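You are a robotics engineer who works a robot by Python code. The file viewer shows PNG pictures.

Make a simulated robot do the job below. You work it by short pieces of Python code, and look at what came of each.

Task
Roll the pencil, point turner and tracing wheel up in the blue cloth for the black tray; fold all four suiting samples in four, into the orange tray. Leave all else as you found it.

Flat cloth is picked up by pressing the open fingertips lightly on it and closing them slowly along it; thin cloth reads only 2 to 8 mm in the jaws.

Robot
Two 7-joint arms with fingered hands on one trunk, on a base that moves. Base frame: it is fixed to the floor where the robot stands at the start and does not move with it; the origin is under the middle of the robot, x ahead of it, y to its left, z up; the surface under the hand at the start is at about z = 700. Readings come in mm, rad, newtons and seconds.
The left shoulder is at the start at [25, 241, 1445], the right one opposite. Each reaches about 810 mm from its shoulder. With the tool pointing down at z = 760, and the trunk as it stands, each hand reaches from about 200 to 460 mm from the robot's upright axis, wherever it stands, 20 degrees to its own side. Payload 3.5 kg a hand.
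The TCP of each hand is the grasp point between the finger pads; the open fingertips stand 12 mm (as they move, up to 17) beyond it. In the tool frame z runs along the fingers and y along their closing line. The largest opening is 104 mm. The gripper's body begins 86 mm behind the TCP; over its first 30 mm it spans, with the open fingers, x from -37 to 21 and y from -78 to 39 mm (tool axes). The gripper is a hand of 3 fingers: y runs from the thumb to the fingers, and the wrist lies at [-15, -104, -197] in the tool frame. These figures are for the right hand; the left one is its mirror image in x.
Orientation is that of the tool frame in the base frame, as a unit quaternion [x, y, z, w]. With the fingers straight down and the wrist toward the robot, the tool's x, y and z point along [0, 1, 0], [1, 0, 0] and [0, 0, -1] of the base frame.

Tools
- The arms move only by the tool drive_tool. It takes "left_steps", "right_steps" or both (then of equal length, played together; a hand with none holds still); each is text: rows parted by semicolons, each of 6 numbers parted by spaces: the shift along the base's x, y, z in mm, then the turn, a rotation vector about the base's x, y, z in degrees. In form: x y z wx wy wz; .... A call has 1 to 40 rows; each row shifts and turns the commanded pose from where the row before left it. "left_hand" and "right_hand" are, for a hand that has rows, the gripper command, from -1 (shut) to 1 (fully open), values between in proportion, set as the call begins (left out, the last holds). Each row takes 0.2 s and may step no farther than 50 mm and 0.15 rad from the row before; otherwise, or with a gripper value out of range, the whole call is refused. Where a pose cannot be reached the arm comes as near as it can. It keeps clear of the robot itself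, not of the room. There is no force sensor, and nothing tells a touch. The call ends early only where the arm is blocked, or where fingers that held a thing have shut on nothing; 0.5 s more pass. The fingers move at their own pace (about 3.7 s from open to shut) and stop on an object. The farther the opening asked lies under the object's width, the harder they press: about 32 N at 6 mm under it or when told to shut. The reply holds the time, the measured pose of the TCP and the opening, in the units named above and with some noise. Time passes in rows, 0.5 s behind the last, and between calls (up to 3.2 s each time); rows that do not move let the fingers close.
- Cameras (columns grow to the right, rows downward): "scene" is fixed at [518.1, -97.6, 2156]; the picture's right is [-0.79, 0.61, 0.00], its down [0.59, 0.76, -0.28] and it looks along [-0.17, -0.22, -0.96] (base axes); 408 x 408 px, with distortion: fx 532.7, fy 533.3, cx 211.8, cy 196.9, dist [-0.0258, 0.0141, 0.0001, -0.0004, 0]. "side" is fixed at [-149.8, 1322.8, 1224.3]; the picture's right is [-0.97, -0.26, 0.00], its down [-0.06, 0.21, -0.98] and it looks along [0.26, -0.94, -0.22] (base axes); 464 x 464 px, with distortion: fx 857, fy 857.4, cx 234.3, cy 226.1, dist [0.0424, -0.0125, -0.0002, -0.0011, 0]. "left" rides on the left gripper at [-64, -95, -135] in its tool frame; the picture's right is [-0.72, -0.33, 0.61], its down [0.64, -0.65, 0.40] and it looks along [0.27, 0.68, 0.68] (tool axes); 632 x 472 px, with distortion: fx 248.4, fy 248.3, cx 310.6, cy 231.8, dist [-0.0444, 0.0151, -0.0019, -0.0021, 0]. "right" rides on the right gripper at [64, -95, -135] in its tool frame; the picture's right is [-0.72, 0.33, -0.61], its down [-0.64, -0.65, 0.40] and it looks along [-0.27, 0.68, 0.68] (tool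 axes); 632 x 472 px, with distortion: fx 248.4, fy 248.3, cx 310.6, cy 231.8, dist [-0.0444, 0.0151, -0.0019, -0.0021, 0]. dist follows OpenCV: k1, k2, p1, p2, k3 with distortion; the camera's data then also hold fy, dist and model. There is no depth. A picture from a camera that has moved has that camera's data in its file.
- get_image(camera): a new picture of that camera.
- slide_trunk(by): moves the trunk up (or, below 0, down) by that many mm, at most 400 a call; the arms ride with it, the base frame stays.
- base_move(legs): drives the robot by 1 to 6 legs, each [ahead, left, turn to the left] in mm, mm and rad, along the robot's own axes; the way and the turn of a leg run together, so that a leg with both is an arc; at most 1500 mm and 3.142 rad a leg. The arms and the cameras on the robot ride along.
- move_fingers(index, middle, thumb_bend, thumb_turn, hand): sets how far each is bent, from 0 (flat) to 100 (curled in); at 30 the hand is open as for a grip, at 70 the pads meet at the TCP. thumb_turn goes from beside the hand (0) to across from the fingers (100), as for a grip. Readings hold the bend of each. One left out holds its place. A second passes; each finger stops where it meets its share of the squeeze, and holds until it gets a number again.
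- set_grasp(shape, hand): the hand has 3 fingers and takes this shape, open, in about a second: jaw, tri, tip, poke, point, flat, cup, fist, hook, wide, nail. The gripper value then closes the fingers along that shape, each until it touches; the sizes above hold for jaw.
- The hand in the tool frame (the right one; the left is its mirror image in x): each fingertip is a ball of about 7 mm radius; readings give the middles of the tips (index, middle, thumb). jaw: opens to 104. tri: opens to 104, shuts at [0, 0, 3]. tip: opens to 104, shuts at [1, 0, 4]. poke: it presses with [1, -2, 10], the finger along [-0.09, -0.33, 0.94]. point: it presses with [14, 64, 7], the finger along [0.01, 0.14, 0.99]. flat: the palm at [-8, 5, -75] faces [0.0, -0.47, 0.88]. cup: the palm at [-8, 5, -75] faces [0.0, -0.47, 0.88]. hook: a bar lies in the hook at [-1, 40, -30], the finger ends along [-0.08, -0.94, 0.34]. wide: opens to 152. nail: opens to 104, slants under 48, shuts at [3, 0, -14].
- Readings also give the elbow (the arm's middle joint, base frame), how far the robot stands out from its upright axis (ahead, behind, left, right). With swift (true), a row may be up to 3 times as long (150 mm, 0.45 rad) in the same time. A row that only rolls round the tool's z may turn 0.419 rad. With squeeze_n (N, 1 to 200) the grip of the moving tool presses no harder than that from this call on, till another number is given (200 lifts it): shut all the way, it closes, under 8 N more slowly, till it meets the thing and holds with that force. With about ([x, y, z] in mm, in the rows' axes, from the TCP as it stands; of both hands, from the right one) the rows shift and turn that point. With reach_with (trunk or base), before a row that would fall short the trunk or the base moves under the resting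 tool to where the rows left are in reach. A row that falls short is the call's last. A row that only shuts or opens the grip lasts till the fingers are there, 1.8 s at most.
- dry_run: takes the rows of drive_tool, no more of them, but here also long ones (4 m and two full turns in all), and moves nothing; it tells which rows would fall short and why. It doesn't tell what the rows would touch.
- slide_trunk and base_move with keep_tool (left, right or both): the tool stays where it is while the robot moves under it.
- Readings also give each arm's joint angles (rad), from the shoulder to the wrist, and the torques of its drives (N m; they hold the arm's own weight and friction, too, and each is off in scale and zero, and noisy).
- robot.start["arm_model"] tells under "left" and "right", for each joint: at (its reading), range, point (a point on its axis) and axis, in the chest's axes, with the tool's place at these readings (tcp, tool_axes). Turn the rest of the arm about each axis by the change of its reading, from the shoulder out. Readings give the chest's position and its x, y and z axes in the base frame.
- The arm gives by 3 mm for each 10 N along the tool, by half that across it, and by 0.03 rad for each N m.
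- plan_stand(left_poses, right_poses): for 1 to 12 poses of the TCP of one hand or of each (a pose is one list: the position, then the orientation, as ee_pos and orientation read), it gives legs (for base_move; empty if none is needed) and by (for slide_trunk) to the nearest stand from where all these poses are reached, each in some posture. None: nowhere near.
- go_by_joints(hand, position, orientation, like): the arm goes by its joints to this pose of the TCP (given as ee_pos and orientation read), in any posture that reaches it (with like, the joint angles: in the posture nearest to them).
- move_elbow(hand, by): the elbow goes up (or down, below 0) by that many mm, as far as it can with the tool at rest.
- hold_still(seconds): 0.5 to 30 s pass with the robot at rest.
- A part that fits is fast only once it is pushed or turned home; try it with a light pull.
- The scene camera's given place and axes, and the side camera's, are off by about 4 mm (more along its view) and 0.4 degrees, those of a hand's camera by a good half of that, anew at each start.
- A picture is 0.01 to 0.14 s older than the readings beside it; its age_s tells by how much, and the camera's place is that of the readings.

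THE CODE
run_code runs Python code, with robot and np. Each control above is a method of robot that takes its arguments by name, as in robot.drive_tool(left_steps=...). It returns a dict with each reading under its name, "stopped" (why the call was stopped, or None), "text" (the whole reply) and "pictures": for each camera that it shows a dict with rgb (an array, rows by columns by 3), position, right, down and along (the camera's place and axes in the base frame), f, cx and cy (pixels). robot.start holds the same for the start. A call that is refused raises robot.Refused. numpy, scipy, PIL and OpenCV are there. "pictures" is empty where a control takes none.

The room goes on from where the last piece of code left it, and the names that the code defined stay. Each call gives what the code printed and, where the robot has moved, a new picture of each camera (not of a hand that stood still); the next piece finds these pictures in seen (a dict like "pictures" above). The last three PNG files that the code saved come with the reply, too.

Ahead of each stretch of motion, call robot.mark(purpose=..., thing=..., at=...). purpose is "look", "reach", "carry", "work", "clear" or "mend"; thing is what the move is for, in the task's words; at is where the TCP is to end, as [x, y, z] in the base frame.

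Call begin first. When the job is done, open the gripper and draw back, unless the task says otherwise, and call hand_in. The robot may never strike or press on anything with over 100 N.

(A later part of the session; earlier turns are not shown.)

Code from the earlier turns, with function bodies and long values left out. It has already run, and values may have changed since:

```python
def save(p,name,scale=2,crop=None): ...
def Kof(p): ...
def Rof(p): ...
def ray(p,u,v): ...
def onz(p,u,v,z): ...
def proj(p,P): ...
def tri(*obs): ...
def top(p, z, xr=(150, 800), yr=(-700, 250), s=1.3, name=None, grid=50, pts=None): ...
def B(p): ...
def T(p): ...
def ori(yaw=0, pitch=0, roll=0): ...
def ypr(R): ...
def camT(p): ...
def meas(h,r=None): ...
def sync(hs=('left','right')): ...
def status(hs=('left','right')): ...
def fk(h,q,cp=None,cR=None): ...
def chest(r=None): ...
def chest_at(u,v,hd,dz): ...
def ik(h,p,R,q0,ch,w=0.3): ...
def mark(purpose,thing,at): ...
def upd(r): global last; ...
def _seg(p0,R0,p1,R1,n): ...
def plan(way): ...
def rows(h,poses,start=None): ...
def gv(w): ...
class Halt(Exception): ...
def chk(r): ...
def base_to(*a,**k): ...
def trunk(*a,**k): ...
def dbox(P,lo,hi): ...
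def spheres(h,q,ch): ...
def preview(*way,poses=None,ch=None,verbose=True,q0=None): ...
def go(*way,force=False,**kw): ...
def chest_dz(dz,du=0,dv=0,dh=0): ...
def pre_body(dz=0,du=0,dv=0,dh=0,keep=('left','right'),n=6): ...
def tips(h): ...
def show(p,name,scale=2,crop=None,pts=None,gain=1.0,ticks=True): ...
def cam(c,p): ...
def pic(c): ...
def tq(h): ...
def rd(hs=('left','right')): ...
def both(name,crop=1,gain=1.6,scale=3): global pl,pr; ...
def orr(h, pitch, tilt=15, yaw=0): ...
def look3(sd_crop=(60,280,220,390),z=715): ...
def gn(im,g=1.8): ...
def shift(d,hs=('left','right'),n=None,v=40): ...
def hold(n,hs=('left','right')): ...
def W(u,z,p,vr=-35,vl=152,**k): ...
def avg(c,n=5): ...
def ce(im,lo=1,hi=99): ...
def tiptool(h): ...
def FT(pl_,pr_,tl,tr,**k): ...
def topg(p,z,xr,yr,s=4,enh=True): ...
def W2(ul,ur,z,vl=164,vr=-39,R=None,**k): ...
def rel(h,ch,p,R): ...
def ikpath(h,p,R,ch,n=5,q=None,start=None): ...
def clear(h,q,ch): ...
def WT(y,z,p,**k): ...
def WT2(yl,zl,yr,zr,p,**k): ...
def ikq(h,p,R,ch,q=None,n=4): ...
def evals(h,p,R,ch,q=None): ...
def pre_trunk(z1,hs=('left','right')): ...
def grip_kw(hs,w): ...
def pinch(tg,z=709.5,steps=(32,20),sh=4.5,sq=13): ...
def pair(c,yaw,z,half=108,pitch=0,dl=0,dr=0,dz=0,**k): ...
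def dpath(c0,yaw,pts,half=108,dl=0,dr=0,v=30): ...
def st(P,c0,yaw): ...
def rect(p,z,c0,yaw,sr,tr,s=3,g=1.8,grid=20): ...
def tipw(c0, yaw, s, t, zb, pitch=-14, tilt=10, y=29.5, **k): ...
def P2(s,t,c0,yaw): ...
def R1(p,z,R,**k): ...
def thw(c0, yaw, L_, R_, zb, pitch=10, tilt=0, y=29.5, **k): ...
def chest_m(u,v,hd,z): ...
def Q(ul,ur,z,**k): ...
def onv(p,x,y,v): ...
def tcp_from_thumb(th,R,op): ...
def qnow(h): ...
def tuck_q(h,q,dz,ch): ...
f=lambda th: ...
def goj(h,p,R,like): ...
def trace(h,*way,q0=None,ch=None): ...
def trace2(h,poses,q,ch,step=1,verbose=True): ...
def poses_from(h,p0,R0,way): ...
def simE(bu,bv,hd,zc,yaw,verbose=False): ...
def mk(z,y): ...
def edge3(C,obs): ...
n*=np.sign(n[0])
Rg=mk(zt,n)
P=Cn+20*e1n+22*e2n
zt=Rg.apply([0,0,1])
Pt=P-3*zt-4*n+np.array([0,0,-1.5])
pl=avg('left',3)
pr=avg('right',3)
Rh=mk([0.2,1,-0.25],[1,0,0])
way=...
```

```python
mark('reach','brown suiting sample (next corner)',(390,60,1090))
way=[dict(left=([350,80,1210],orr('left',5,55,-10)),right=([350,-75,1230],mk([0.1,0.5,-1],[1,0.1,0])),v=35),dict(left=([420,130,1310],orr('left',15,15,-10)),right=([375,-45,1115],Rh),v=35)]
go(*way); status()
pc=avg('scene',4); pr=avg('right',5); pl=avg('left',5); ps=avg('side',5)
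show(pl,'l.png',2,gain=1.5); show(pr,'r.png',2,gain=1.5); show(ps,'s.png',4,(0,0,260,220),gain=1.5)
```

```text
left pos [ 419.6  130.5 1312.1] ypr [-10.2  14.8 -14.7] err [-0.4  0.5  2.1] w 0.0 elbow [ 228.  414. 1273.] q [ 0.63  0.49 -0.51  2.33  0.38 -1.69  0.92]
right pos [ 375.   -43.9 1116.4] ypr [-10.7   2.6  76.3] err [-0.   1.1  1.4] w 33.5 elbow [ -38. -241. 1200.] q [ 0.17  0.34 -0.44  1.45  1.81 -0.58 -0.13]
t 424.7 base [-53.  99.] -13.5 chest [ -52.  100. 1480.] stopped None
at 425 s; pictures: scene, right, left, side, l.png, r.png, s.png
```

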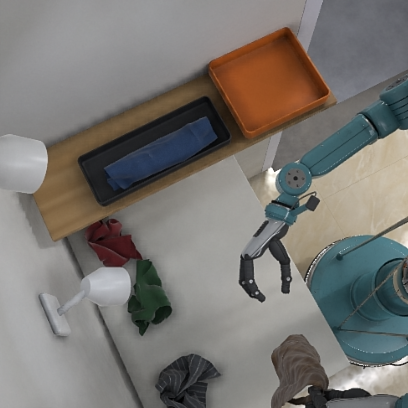

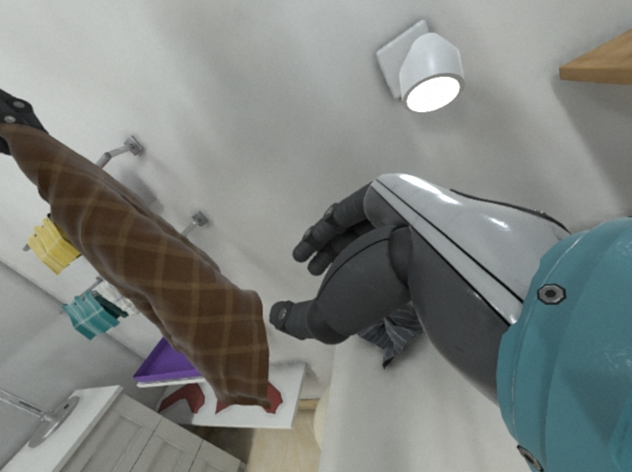

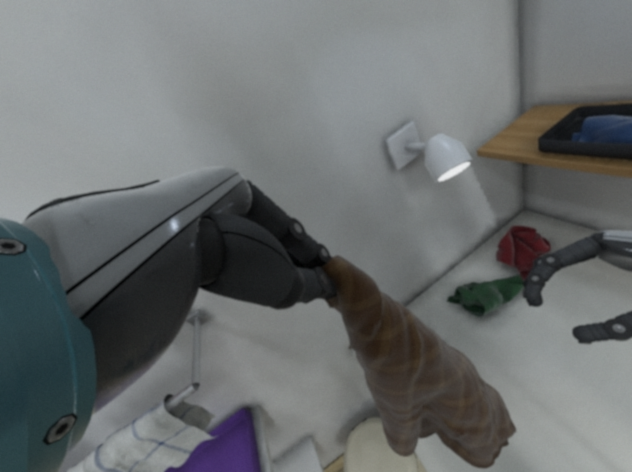

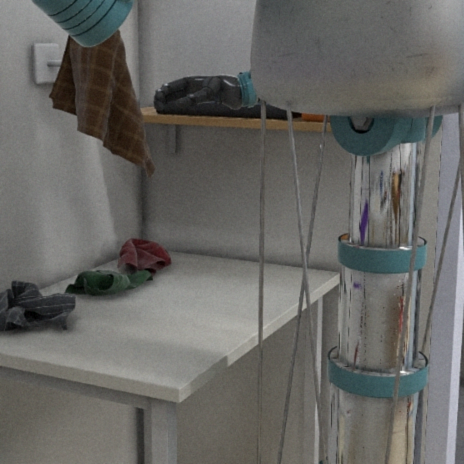

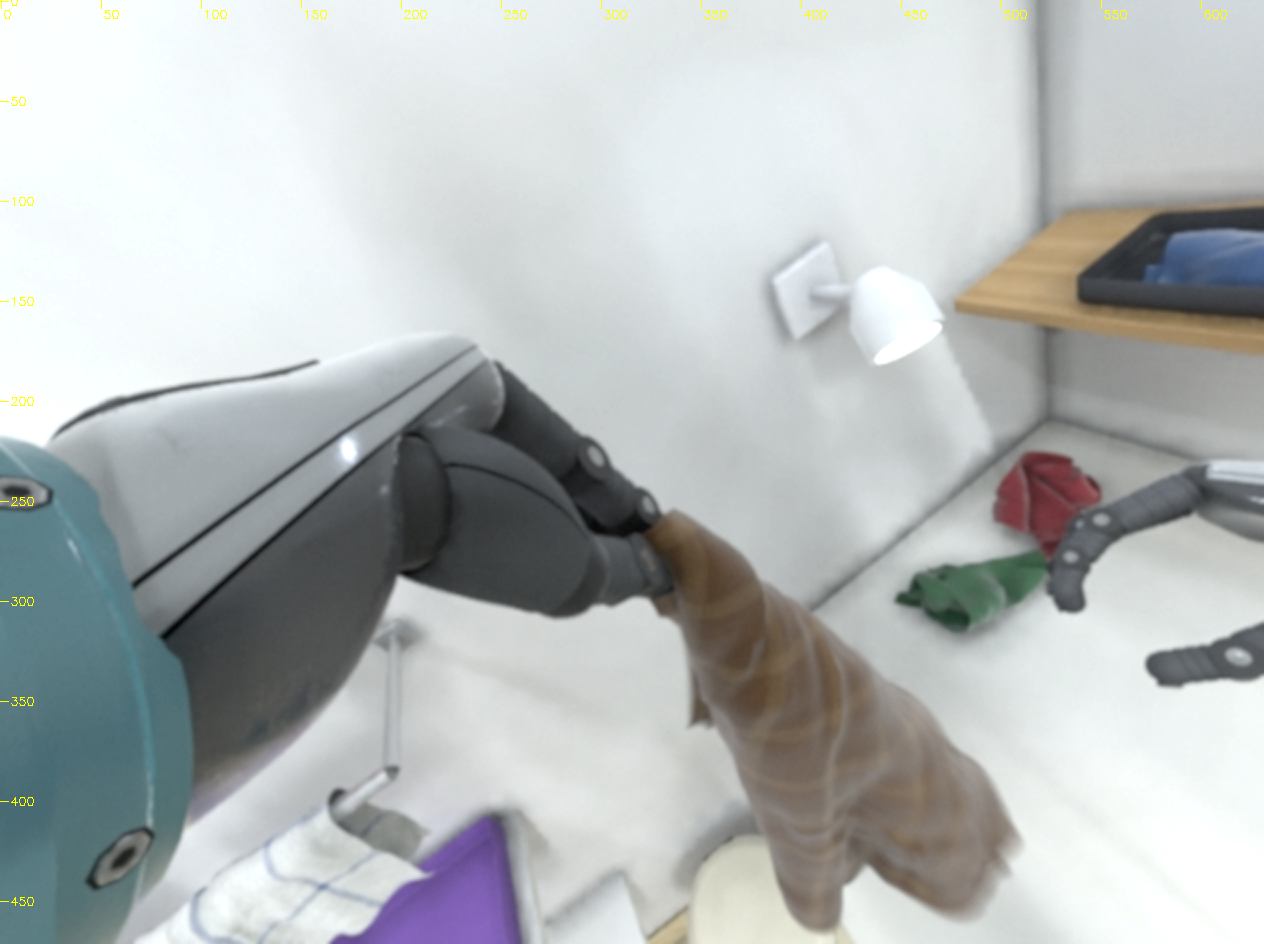

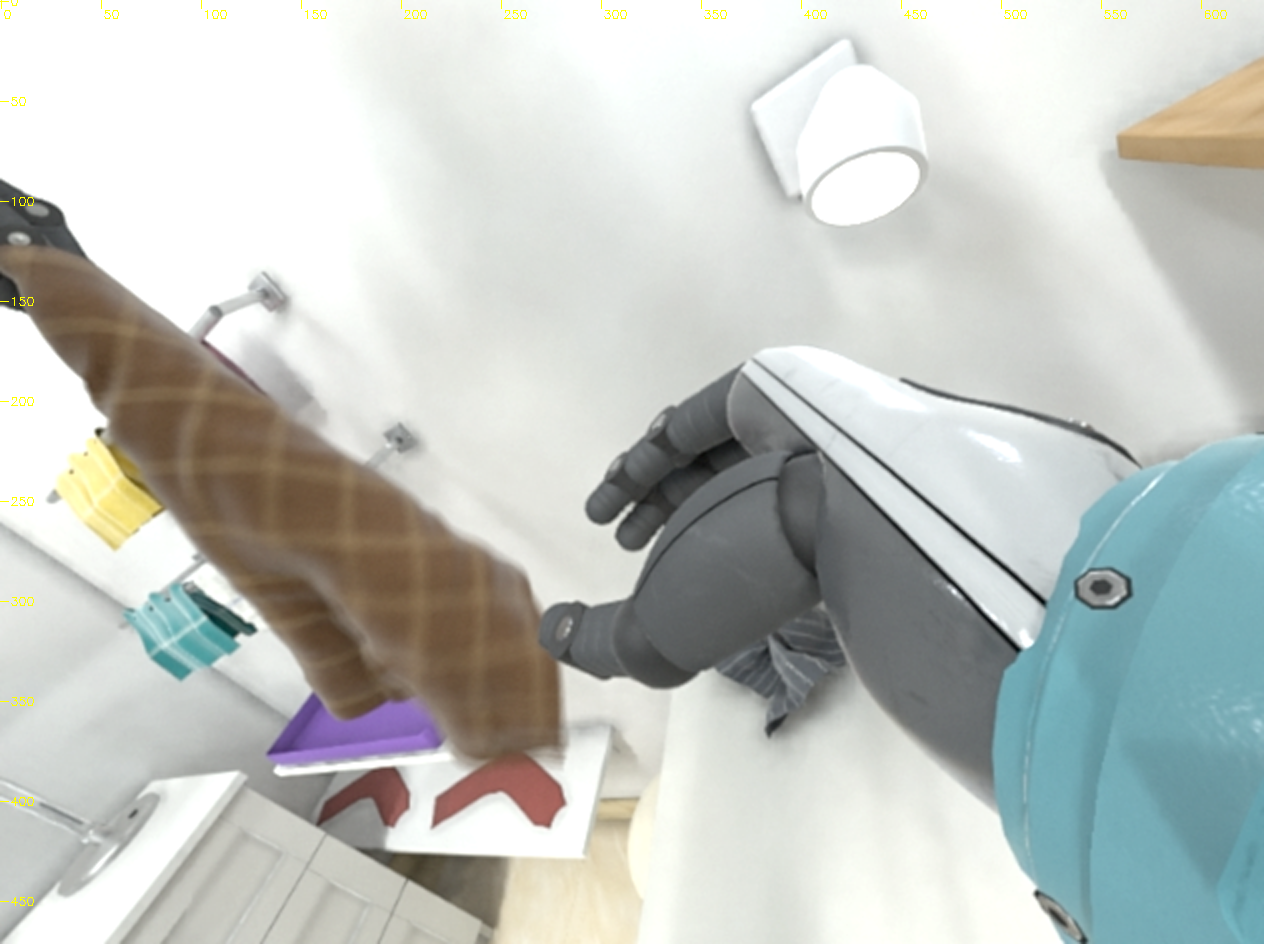

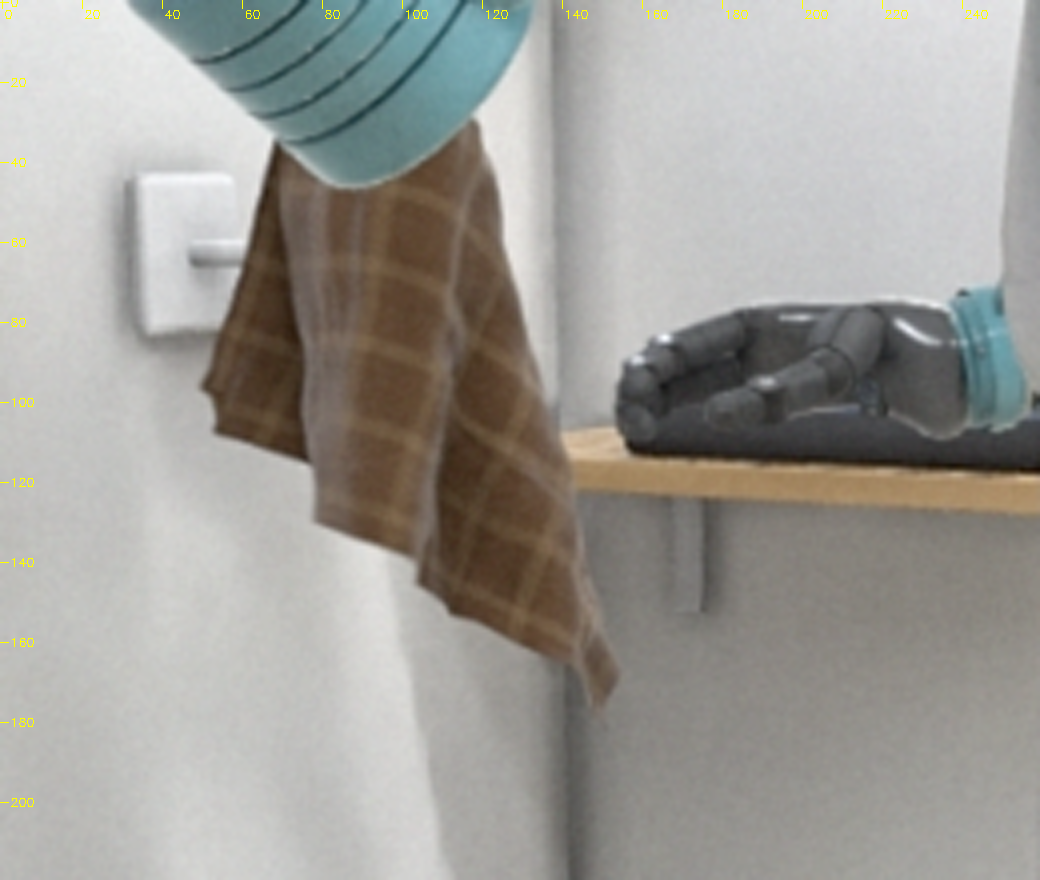

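```python
upd(robot.hold_still(seconds=3))
pc=avg('scene',3); pr=avg('right',3); pl=avg('left',3); ps=avg('side',3)
show(pl,'l.png',4,(290,235,550,472),gain=1.7); show(pr,'r.png',3,(0,90,330,440),gain=1.7); show(ps,'s.png',6,(30,0,190,200),gain=1.7)
```

```text
at 431 s; pictures: scene, side, l.png, r.png, s.png
```

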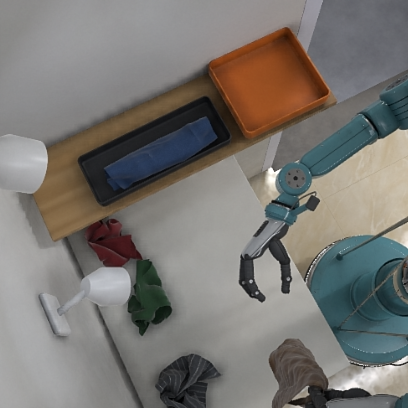

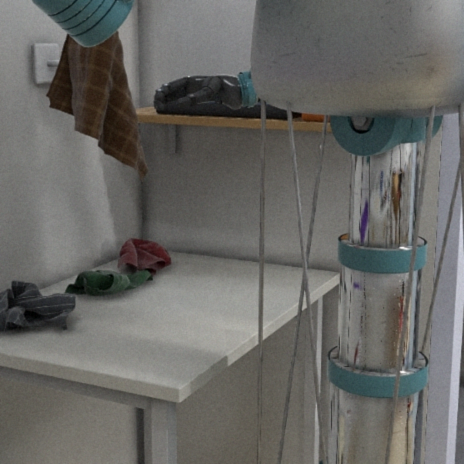

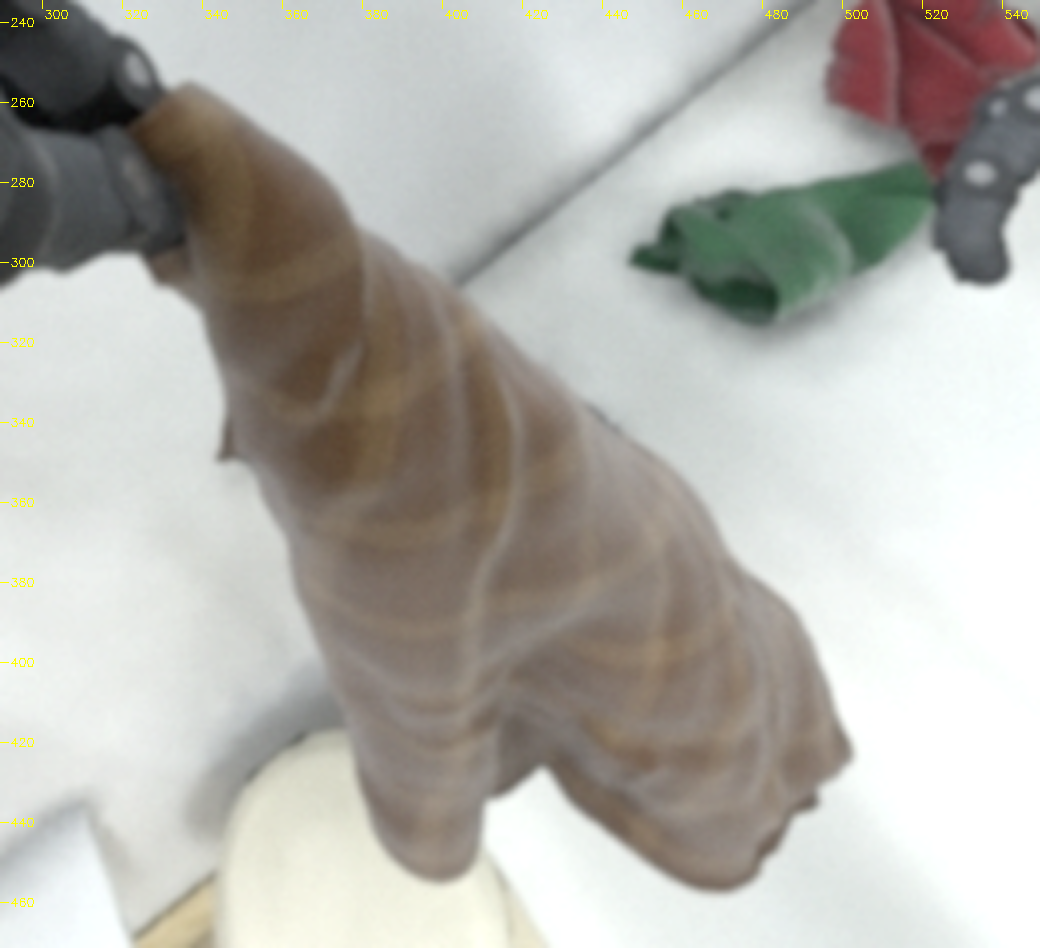

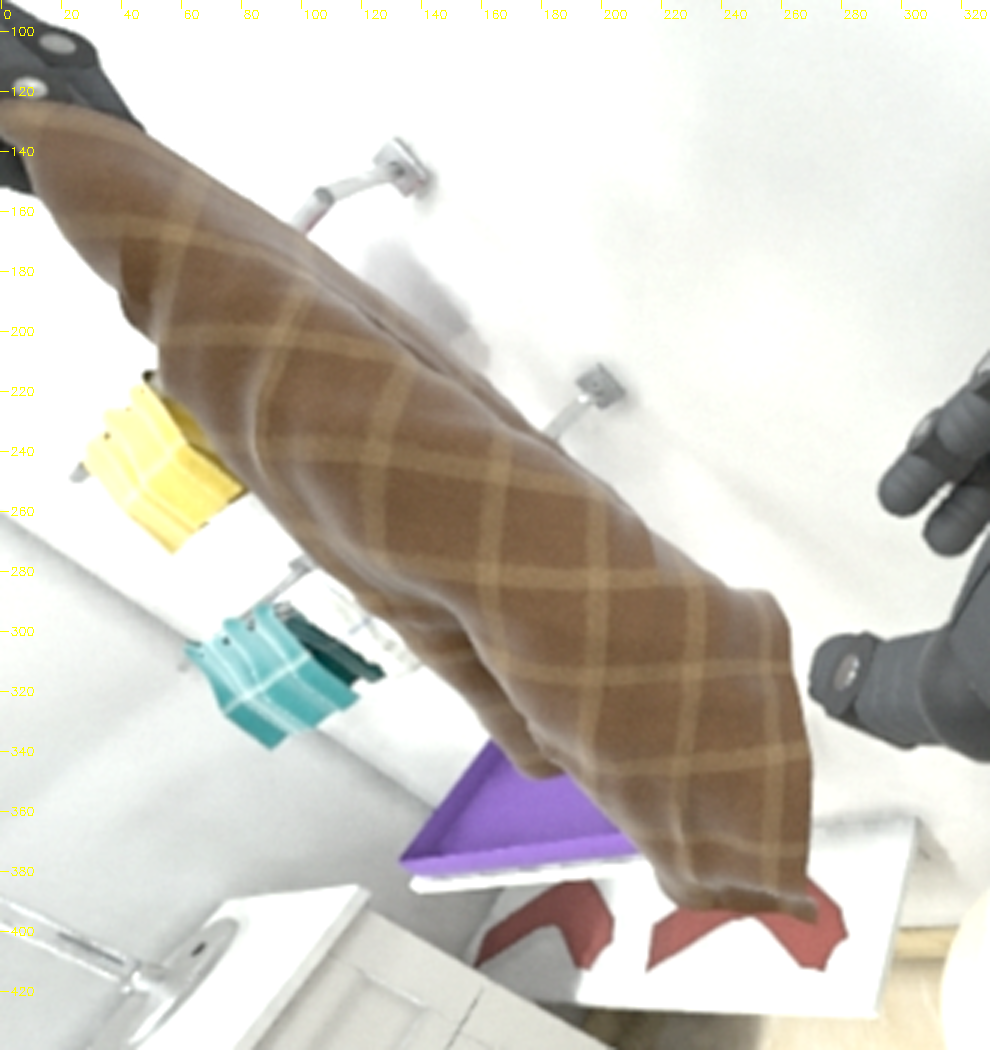

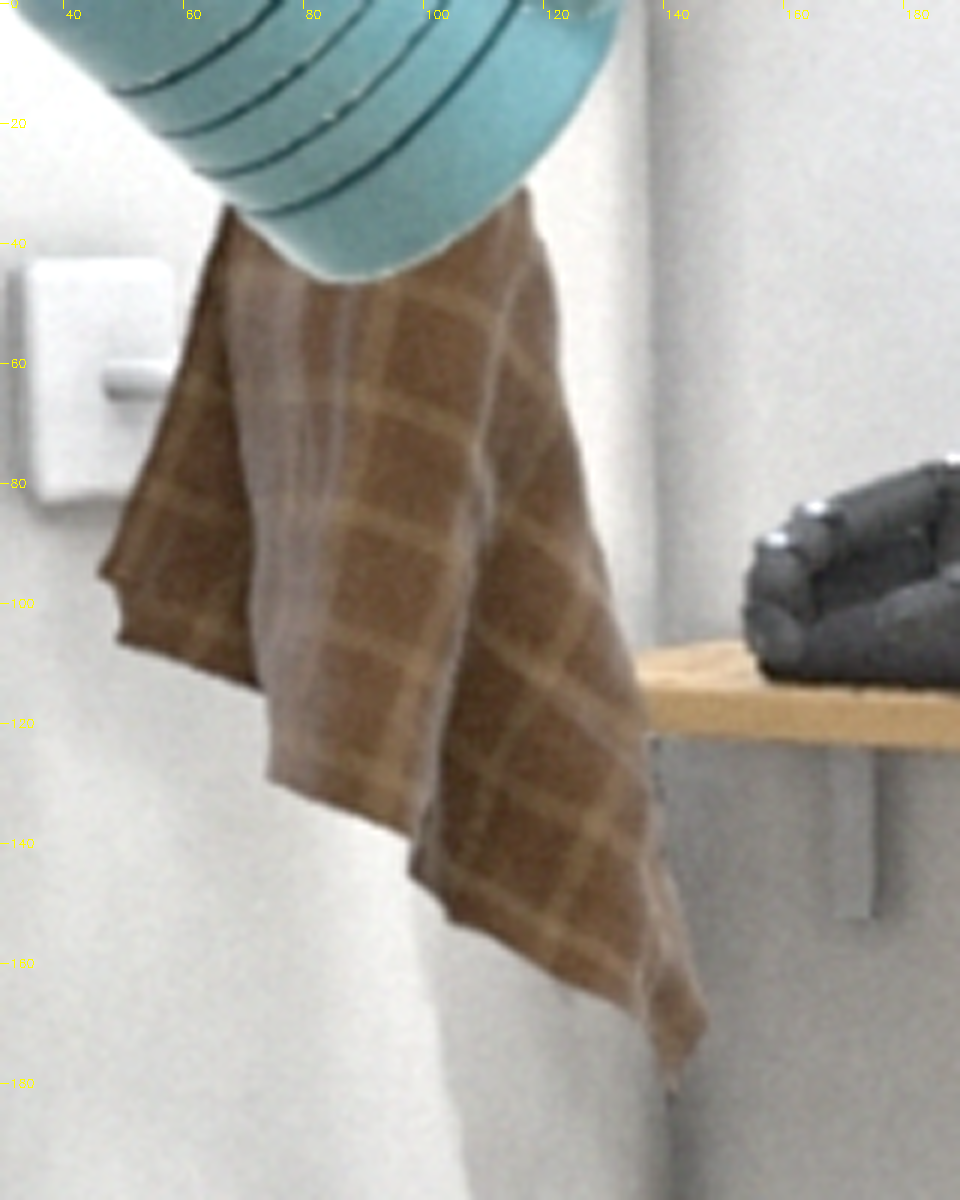

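```python
print(tri((pl,344,349),(ps,46,95)), tri((pl,344,349),(ps,49,106)), tri((pr,271,396),(ps,141,181)),tri((pr,256,287),(pl,502,423)))
way=[dict(left=([410,140,1310],orr('left',15,10,-85)),n=12)]
trace('left',*way); go(*way,dry=True)
```

```text
(array([ 479.8,  162.9, 1134.4]), [0.5, 0.5]) (array([ 482.9,  161.3, 1120. ]), [5.6, 5.6]) (array([360.3,  76.6, 991.3]), [2.4, 2.4]) (array([ 375.2,   50.9, 1090.6]), [39.3, 39.3])
[ 419.  131. 1310.] [ 221.  426. 1271.] (314, 'wall', 14) [ 0.59  0.52 -0.45  2.32  0.48 -1.6   0.83]
[ 418.  132. 1310.] [ 218.  434. 1273.] (313, 'wall', 14) [ 0.58  0.55 -0.41  2.29  0.59 -1.53  0.72]
[ 418.  132. 1310.] [ 216.  442. 1275.] (311, 'wall', 14) [ 0.57  0.57 -0.37  2.26  0.7  -1.47  0.61]
[ 417.  133. 1310.] [ 216.  449. 1279.] (310, 'wall', 14) [ 0.57  0.59 -0.34  2.22  0.82 -1.42  0.49]
[ 416.  134. 1310.] [ 217.  453. 1283.] (309, 'wall', 14) [ 0.58  0.61 -0.32  2.17  0.94 -1.39  0.37]
[ 415.  135. 1310.] [ 220.  456. 1287.] (307, 'wall', 14) [ 0.59  0.62 -0.31  2.12  1.06 -1.37  0.24]
[ 414.  136. 1310.] [ 223.  456. 1291.] (306, 'wall', 14) [ 0.61  0.63 -0.31  2.06  1.16 -1.36  0.11]
[ 413.  137. 1310.] [ 228.  455. 1295.] (305, 'wall', 14) [ 0.64  0.63 -0.31  2.    1.27 -1.38 -0.02]
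[ 412.  138. 1310.] [ 235.  452. 1301.] (302, 'wall', 11) [ 0.68  0.62 -0.32  1.93  1.36 -1.4  -0.15]
[ 412.  138. 1310.] [ 242.  449. 1307.] (287, 'wall', 11) [ 0.72  0.62 -0.35  1.86  1.45 -1.43 -0.26]
[ 411.  139. 1310.] [ 249.  446. 1315.] (271, 'wall', 11) [ 0.76  0.62 -0.38  1.79  1.53 -1.46 -0.38]
[ 410.  140. 1310.] [ 257.  443. 1324.] (256, 'wall', 11) [ 0.82  0.62 -0.43  1.71  1.61 -1.5  -0.49]
12 rows every row is in reach
left fingertips at the last pose, as now bent (base frame): [[419.0, 61.0, 1310.0], [437.0, 60.0, 1308.0], [428.0, 69.0, 1306.0]]
at 431 s; pictures: scene, side
```

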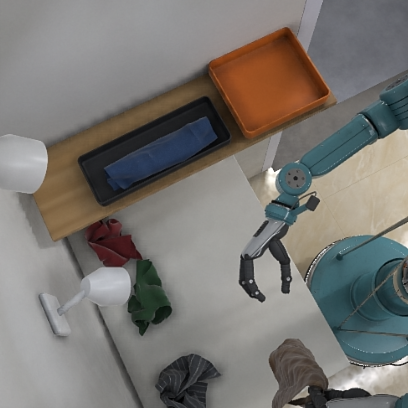

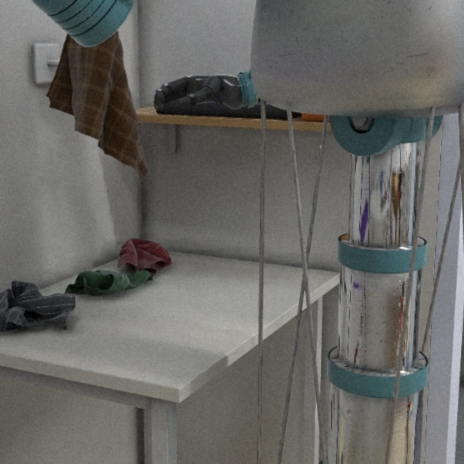

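```python
way=[dict(left=([385,140,1305],ori(-125,15)),n=16)]
trace('left',*way); go(*way); upd(robot.hold_still(seconds=2)); status(['left'])
pc=avg('scene',3); pr=avg('right',3); pl=avg('left',3); ps=avg('side',3)
show(pl,'l.png',4,(290,235,550,472),gain=1.7); show(pr,'r.png',3,(0,90,330,440),gain=1.7); show(ps,'s.png',6,(30,0,200,200),gain=1.7)
```

```text
[ 418.  131. 1310.] [ 219.  427. 1271.] (316, 'wall', 14) [ 0.58  0.53 -0.45  2.32  0.48 -1.59  0.81]
[ 416.  131. 1309.] [ 214.  438. 1271.] (317, 'wall', 14) [ 0.56  0.56 -0.4   2.31  0.59 -1.5   0.7 ]
[ 413.  132. 1309.] [ 211.  448. 1274.] (317, 'wall', 14) [ 0.55  0.59 -0.37  2.28  0.71 -1.43  0.57]
[ 411.  132. 1309.] [ 210.  457. 1278.] (318, 'wall', 14) [ 0.54  0.62 -0.34  2.24  0.84 -1.37  0.43]
[ 409.  133. 1308.] [ 210.  463. 1282.] (319, 'wall', 14) [ 0.55  0.64 -0.32  2.2   0.97 -1.32  0.29]
[ 407.  134. 1308.] [ 212.  467. 1288.] (319, 'wall', 14) [ 0.56  0.66 -0.32  2.15  1.1  -1.29  0.14]
[ 405.  134. 1308.] [ 216.  468. 1292.] (320, 'wall', 14) [ 0.58  0.67 -0.32  2.09  1.23 -1.29 -0.01]
[ 402.  135. 1308.] [ 221.  467. 1296.] (321, 'wall', 14) [ 0.61  0.67 -0.33  2.03  1.34 -1.3  -0.16]
[ 400.  136. 1307.] [ 228.  465. 1302.] (309, 'wall', 11) [ 0.65  0.67 -0.34  1.96  1.44 -1.33 -0.3 ]
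[ 398.  136. 1307.] [ 235.  462. 1309.] (293, 'wall', 11) [ 0.69  0.67 -0.38  1.89  1.54 -1.37 -0.44]
[ 396.  137. 1307.] [ 244.  459. 1317.] (279, 'wall', 11) [ 0.75  0.67 -0.42  1.82  1.63 -1.41 -0.56]
[ 394.  138. 1306.] [ 253.  455. 1327.] (264, 'wall', 11) [ 0.8   0.66 -0.48  1.75  1.71 -1.45 -0.68]
[ 392.  138. 1306.] [ 262.  451. 1338.] (251, 'wall', 11) [ 0.87  0.66 -0.54  1.68  1.79 -1.5  -0.8 ]
[ 389.  139. 1306.] [ 271.  446. 1350.] (238, 'wall', 11) [ 0.94  0.66 -0.62  1.61  1.86 -1.54 -0.91]
[ 387.  139. 1305.] [ 280.  441. 1364.] (227, 'wall', 11) [ 1.01  0.65 -0.71  1.55  1.93 -1.59 -1.03]
[ 385.  140. 1305.] [ 289.  434. 1378.] (217, 'wall', 11) [ 1.09  0.64 -0.81  1.48  1.99 -1.63 -1.14]
left pos [ 385.7  139.5 1306.8] ypr [-125.    15.1    0.3] err [ 0.7 -0.5  1.8] w 0.0 elbow [ 285.  409. 1348.] q [ 0.98  0.53 -0.57  1.48  1.84 -1.78 -1.09]
t 436.9 base [-53.  99.] -13.5 chest [ -52.  100. 1481.] stopped None
at 437 s; pictures: scene, left, side, l.png, r.png, s.png
```

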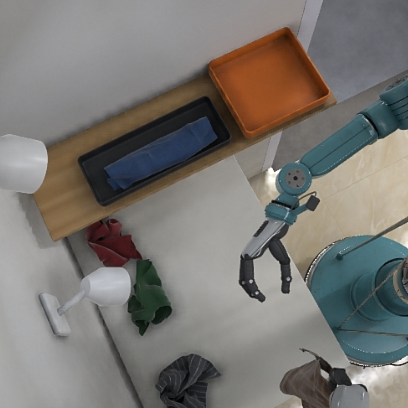

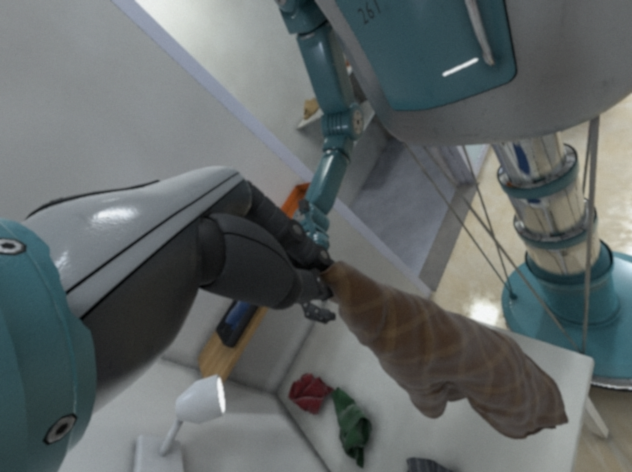

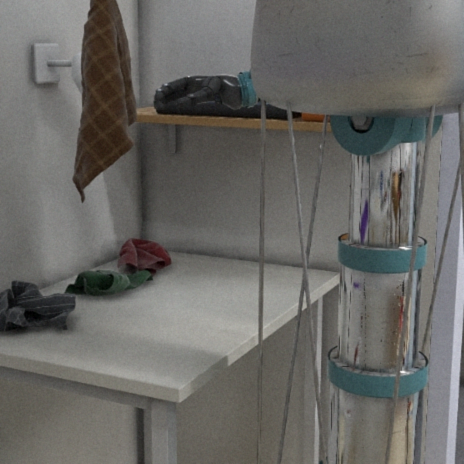

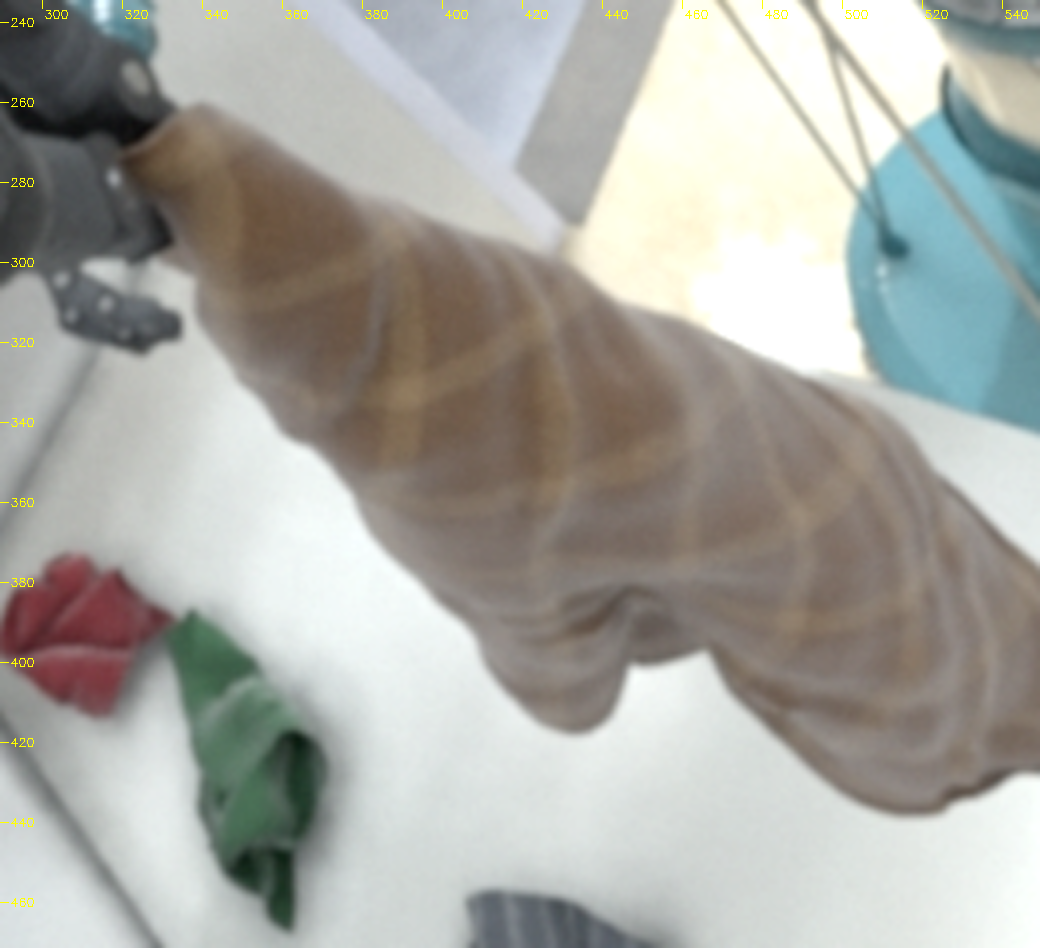

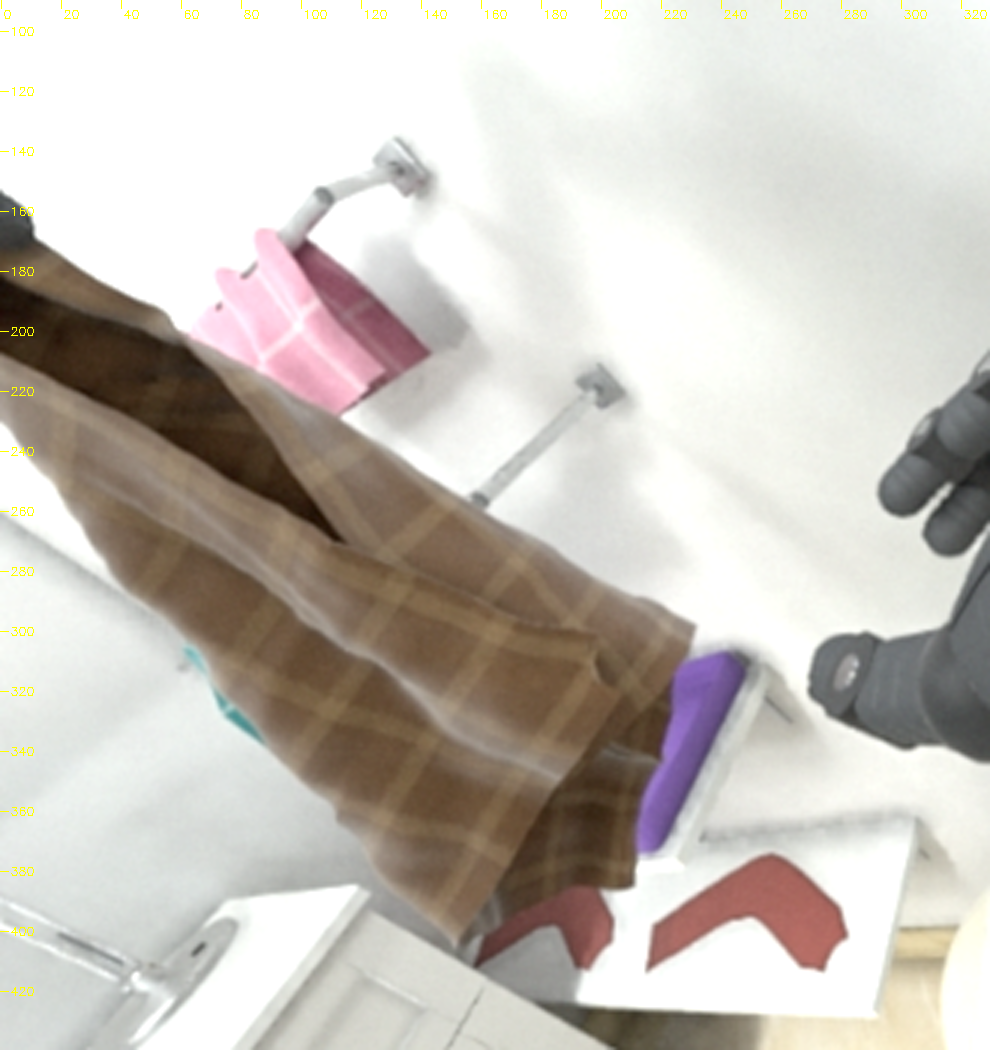

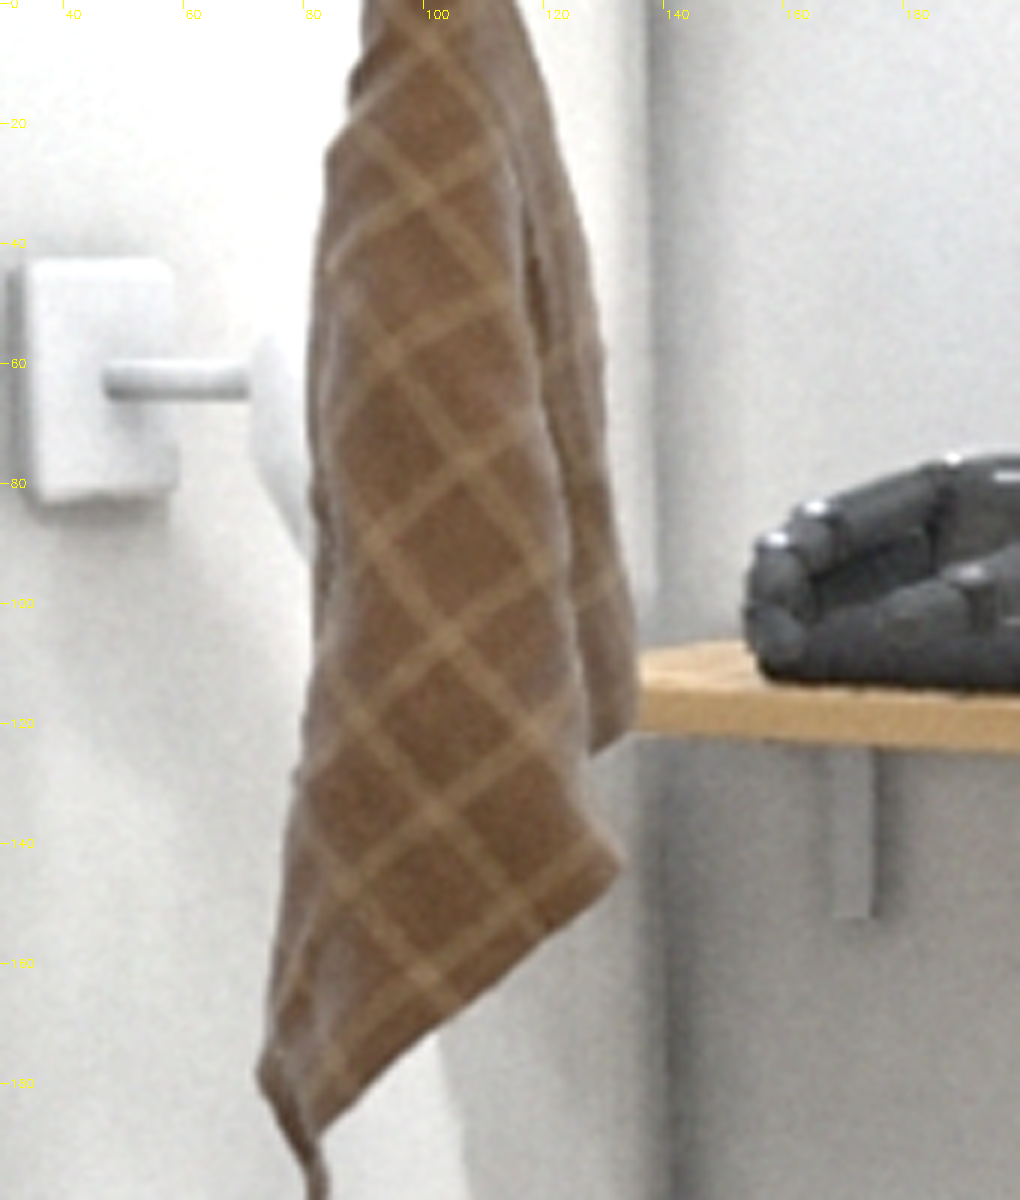

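```python
pc=avg('scene',8); pr=avg('right',6)
show(pc,'c.png',12,(270,338,355,408),gain=1.6); show(pr,'r.png',9,(130,265,245,380),gain=1.9)
print(np.round(ray(pr,198,301)[0]), [np.round(onv(pr,198,301,v)) for v in (40,60,80,100)])
print([np.round(onz(pc,300,349,z)) for z in (1080,1100,1120,1140)])
```

```text
[ 258. -139. 1207.] [array([ 364.,   40., 1135.]), array([ 376.,   60., 1127.]), array([ 387.,   80., 1119.]), array([ 399.,  100., 1111.])]
[array([ 373.,   73., 1080.]), array([ 376.,   72., 1100.]), array([ 379.,   70., 1120.]), array([ 382.,   69., 1140.])]
at 437 s; pictures: c.png, r.png
```

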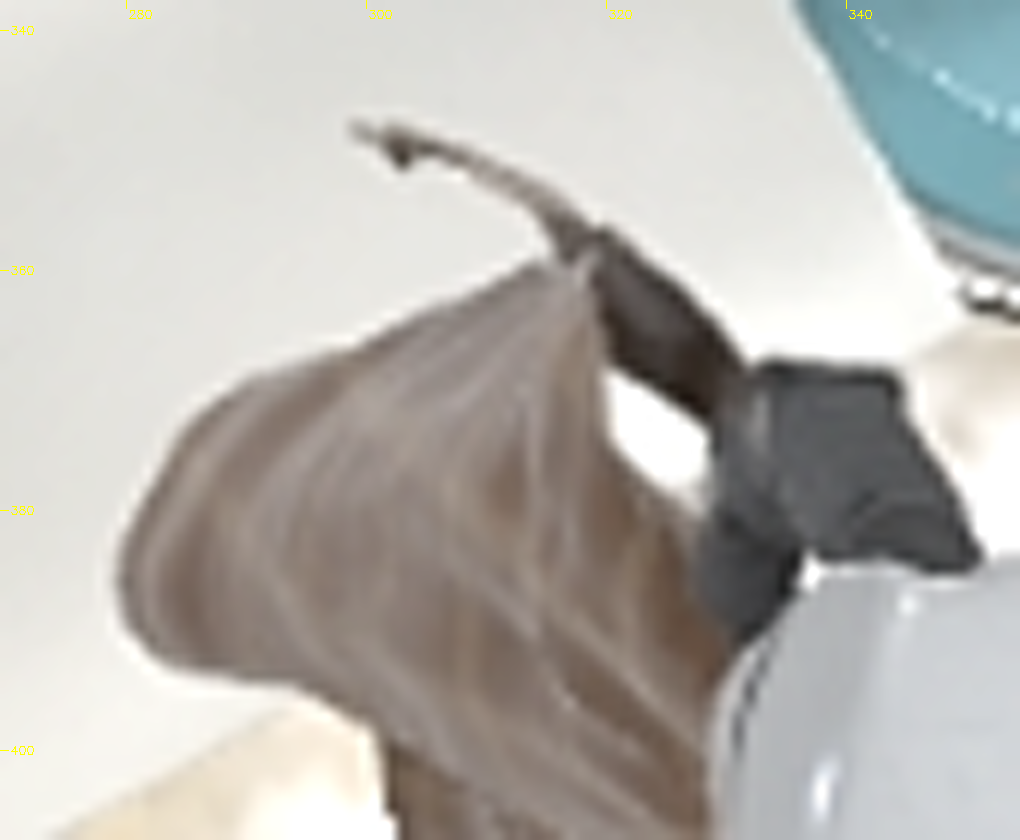

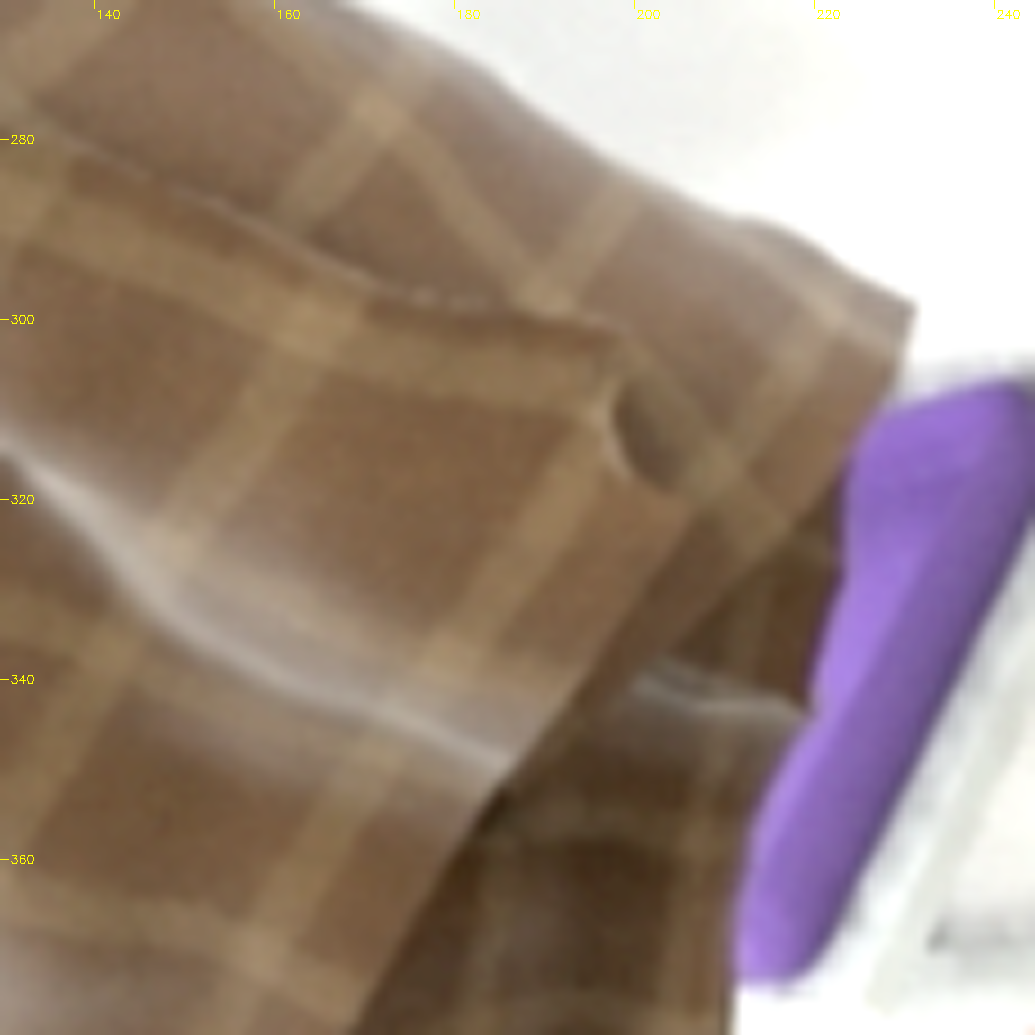

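```python
o,d1_=ray(pc,299,348); _,d2_=ray(pc,312,353); npl=np.cross(d1_,d2_); npl/=np.linalg.norm(npl)
def onpl(p,xy,P0,n):
    o,d=ray(p,*xy); return o+d*((P0-o)@n)/(d@n)
pts_={k:onpl(pr,xy,o,npl) for k,xy in dict(A=(196,308),B=(163,301),D=(180,337),E=(149,326),c1=(198,302),c2=(206,320),e1=(170,297),e2=(186,350)).items()}
for k,x in pts_.items(): print(k,np.round(x,1))
print(npl, np.linalg.norm(pts_['A']-pts_['B']),np.linalg.norm(pts_['A']-pts_['D']),np.linalg.norm(pts_['E']-pts_['D']),np.linalg.norm(pts_['E']-pts_['B']))
```

```text
A [ 376.2   71.7 1119.7]
B [ 367.8   83.2 1144. ]
D [ 357.1   92.  1108.3]
E [ 352.   100.  1134.6]
c1 [ 379.7   68.1 1122.9]
c2 [ 374.2   72.5 1104.5]
e1 [ 372.    78.5 1142.8]
e2 [ 352.8   95.4 1094.7]
[ 0.74289949  0.66665774 -0.06056243] 28.130698384311973 30.129469998383435 27.979828552149044 24.824792806067894
at 437 s; pictures: none, as the robot has not moved
```

```python
az=np.radians(122); zt=np.array([np.cos(az)*0.92,np.sin(az)*0.92,-0.39]); Rg=mk(zt,[np.sin(az),-np.cos(az),-0.04]); zt=Rg.apply([0,0,1]); yt=Rg.apply([0,1,0])
P=np.array([364.6,84.6,1120.]); Pt=P-3*zt-3*yt+2.5*Rg.apply([1,0,0])+np.array([0,0,-1.5])
way=[dict(right=(Pt-50*zt,Rg),v=25)]
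preview(*way); go(*way,R=30); status(['right'])
pc=avg('scene',5); pr=avg('right',4)
show(pc,'c.png',9,(250,300,355,408),gain=1.6,pts=[P]); show(pr,'r.png',4,(120,180,400,420),gain=1.7,pts=[P,pts_['A'],pts_['c1']])
```

```text
right 6 rows; clearance (90, 'otray', 5, 1) ik err 0.0 end elbow [ 133. -217. 1289.] q [ 0.84  0.16 -0.93  0.79  2.03 -1.15 -0.31] ext 557
right pos [ 387.7   44.8 1143.3] ypr [31.3 -2.2 67.1] err [0.2 2.3 1.7] w 30.8 elbow [ 128. -201. 1278.] q [ 0.78  0.1  -0.7   0.79  1.8  -1.24 -0.27]
t 438.8 base [-53.  99.] -13.5 chest [ -51.  100. 1481.] stopped None
at 439 s; pictures: scene, right, side, c.png, r.png
```

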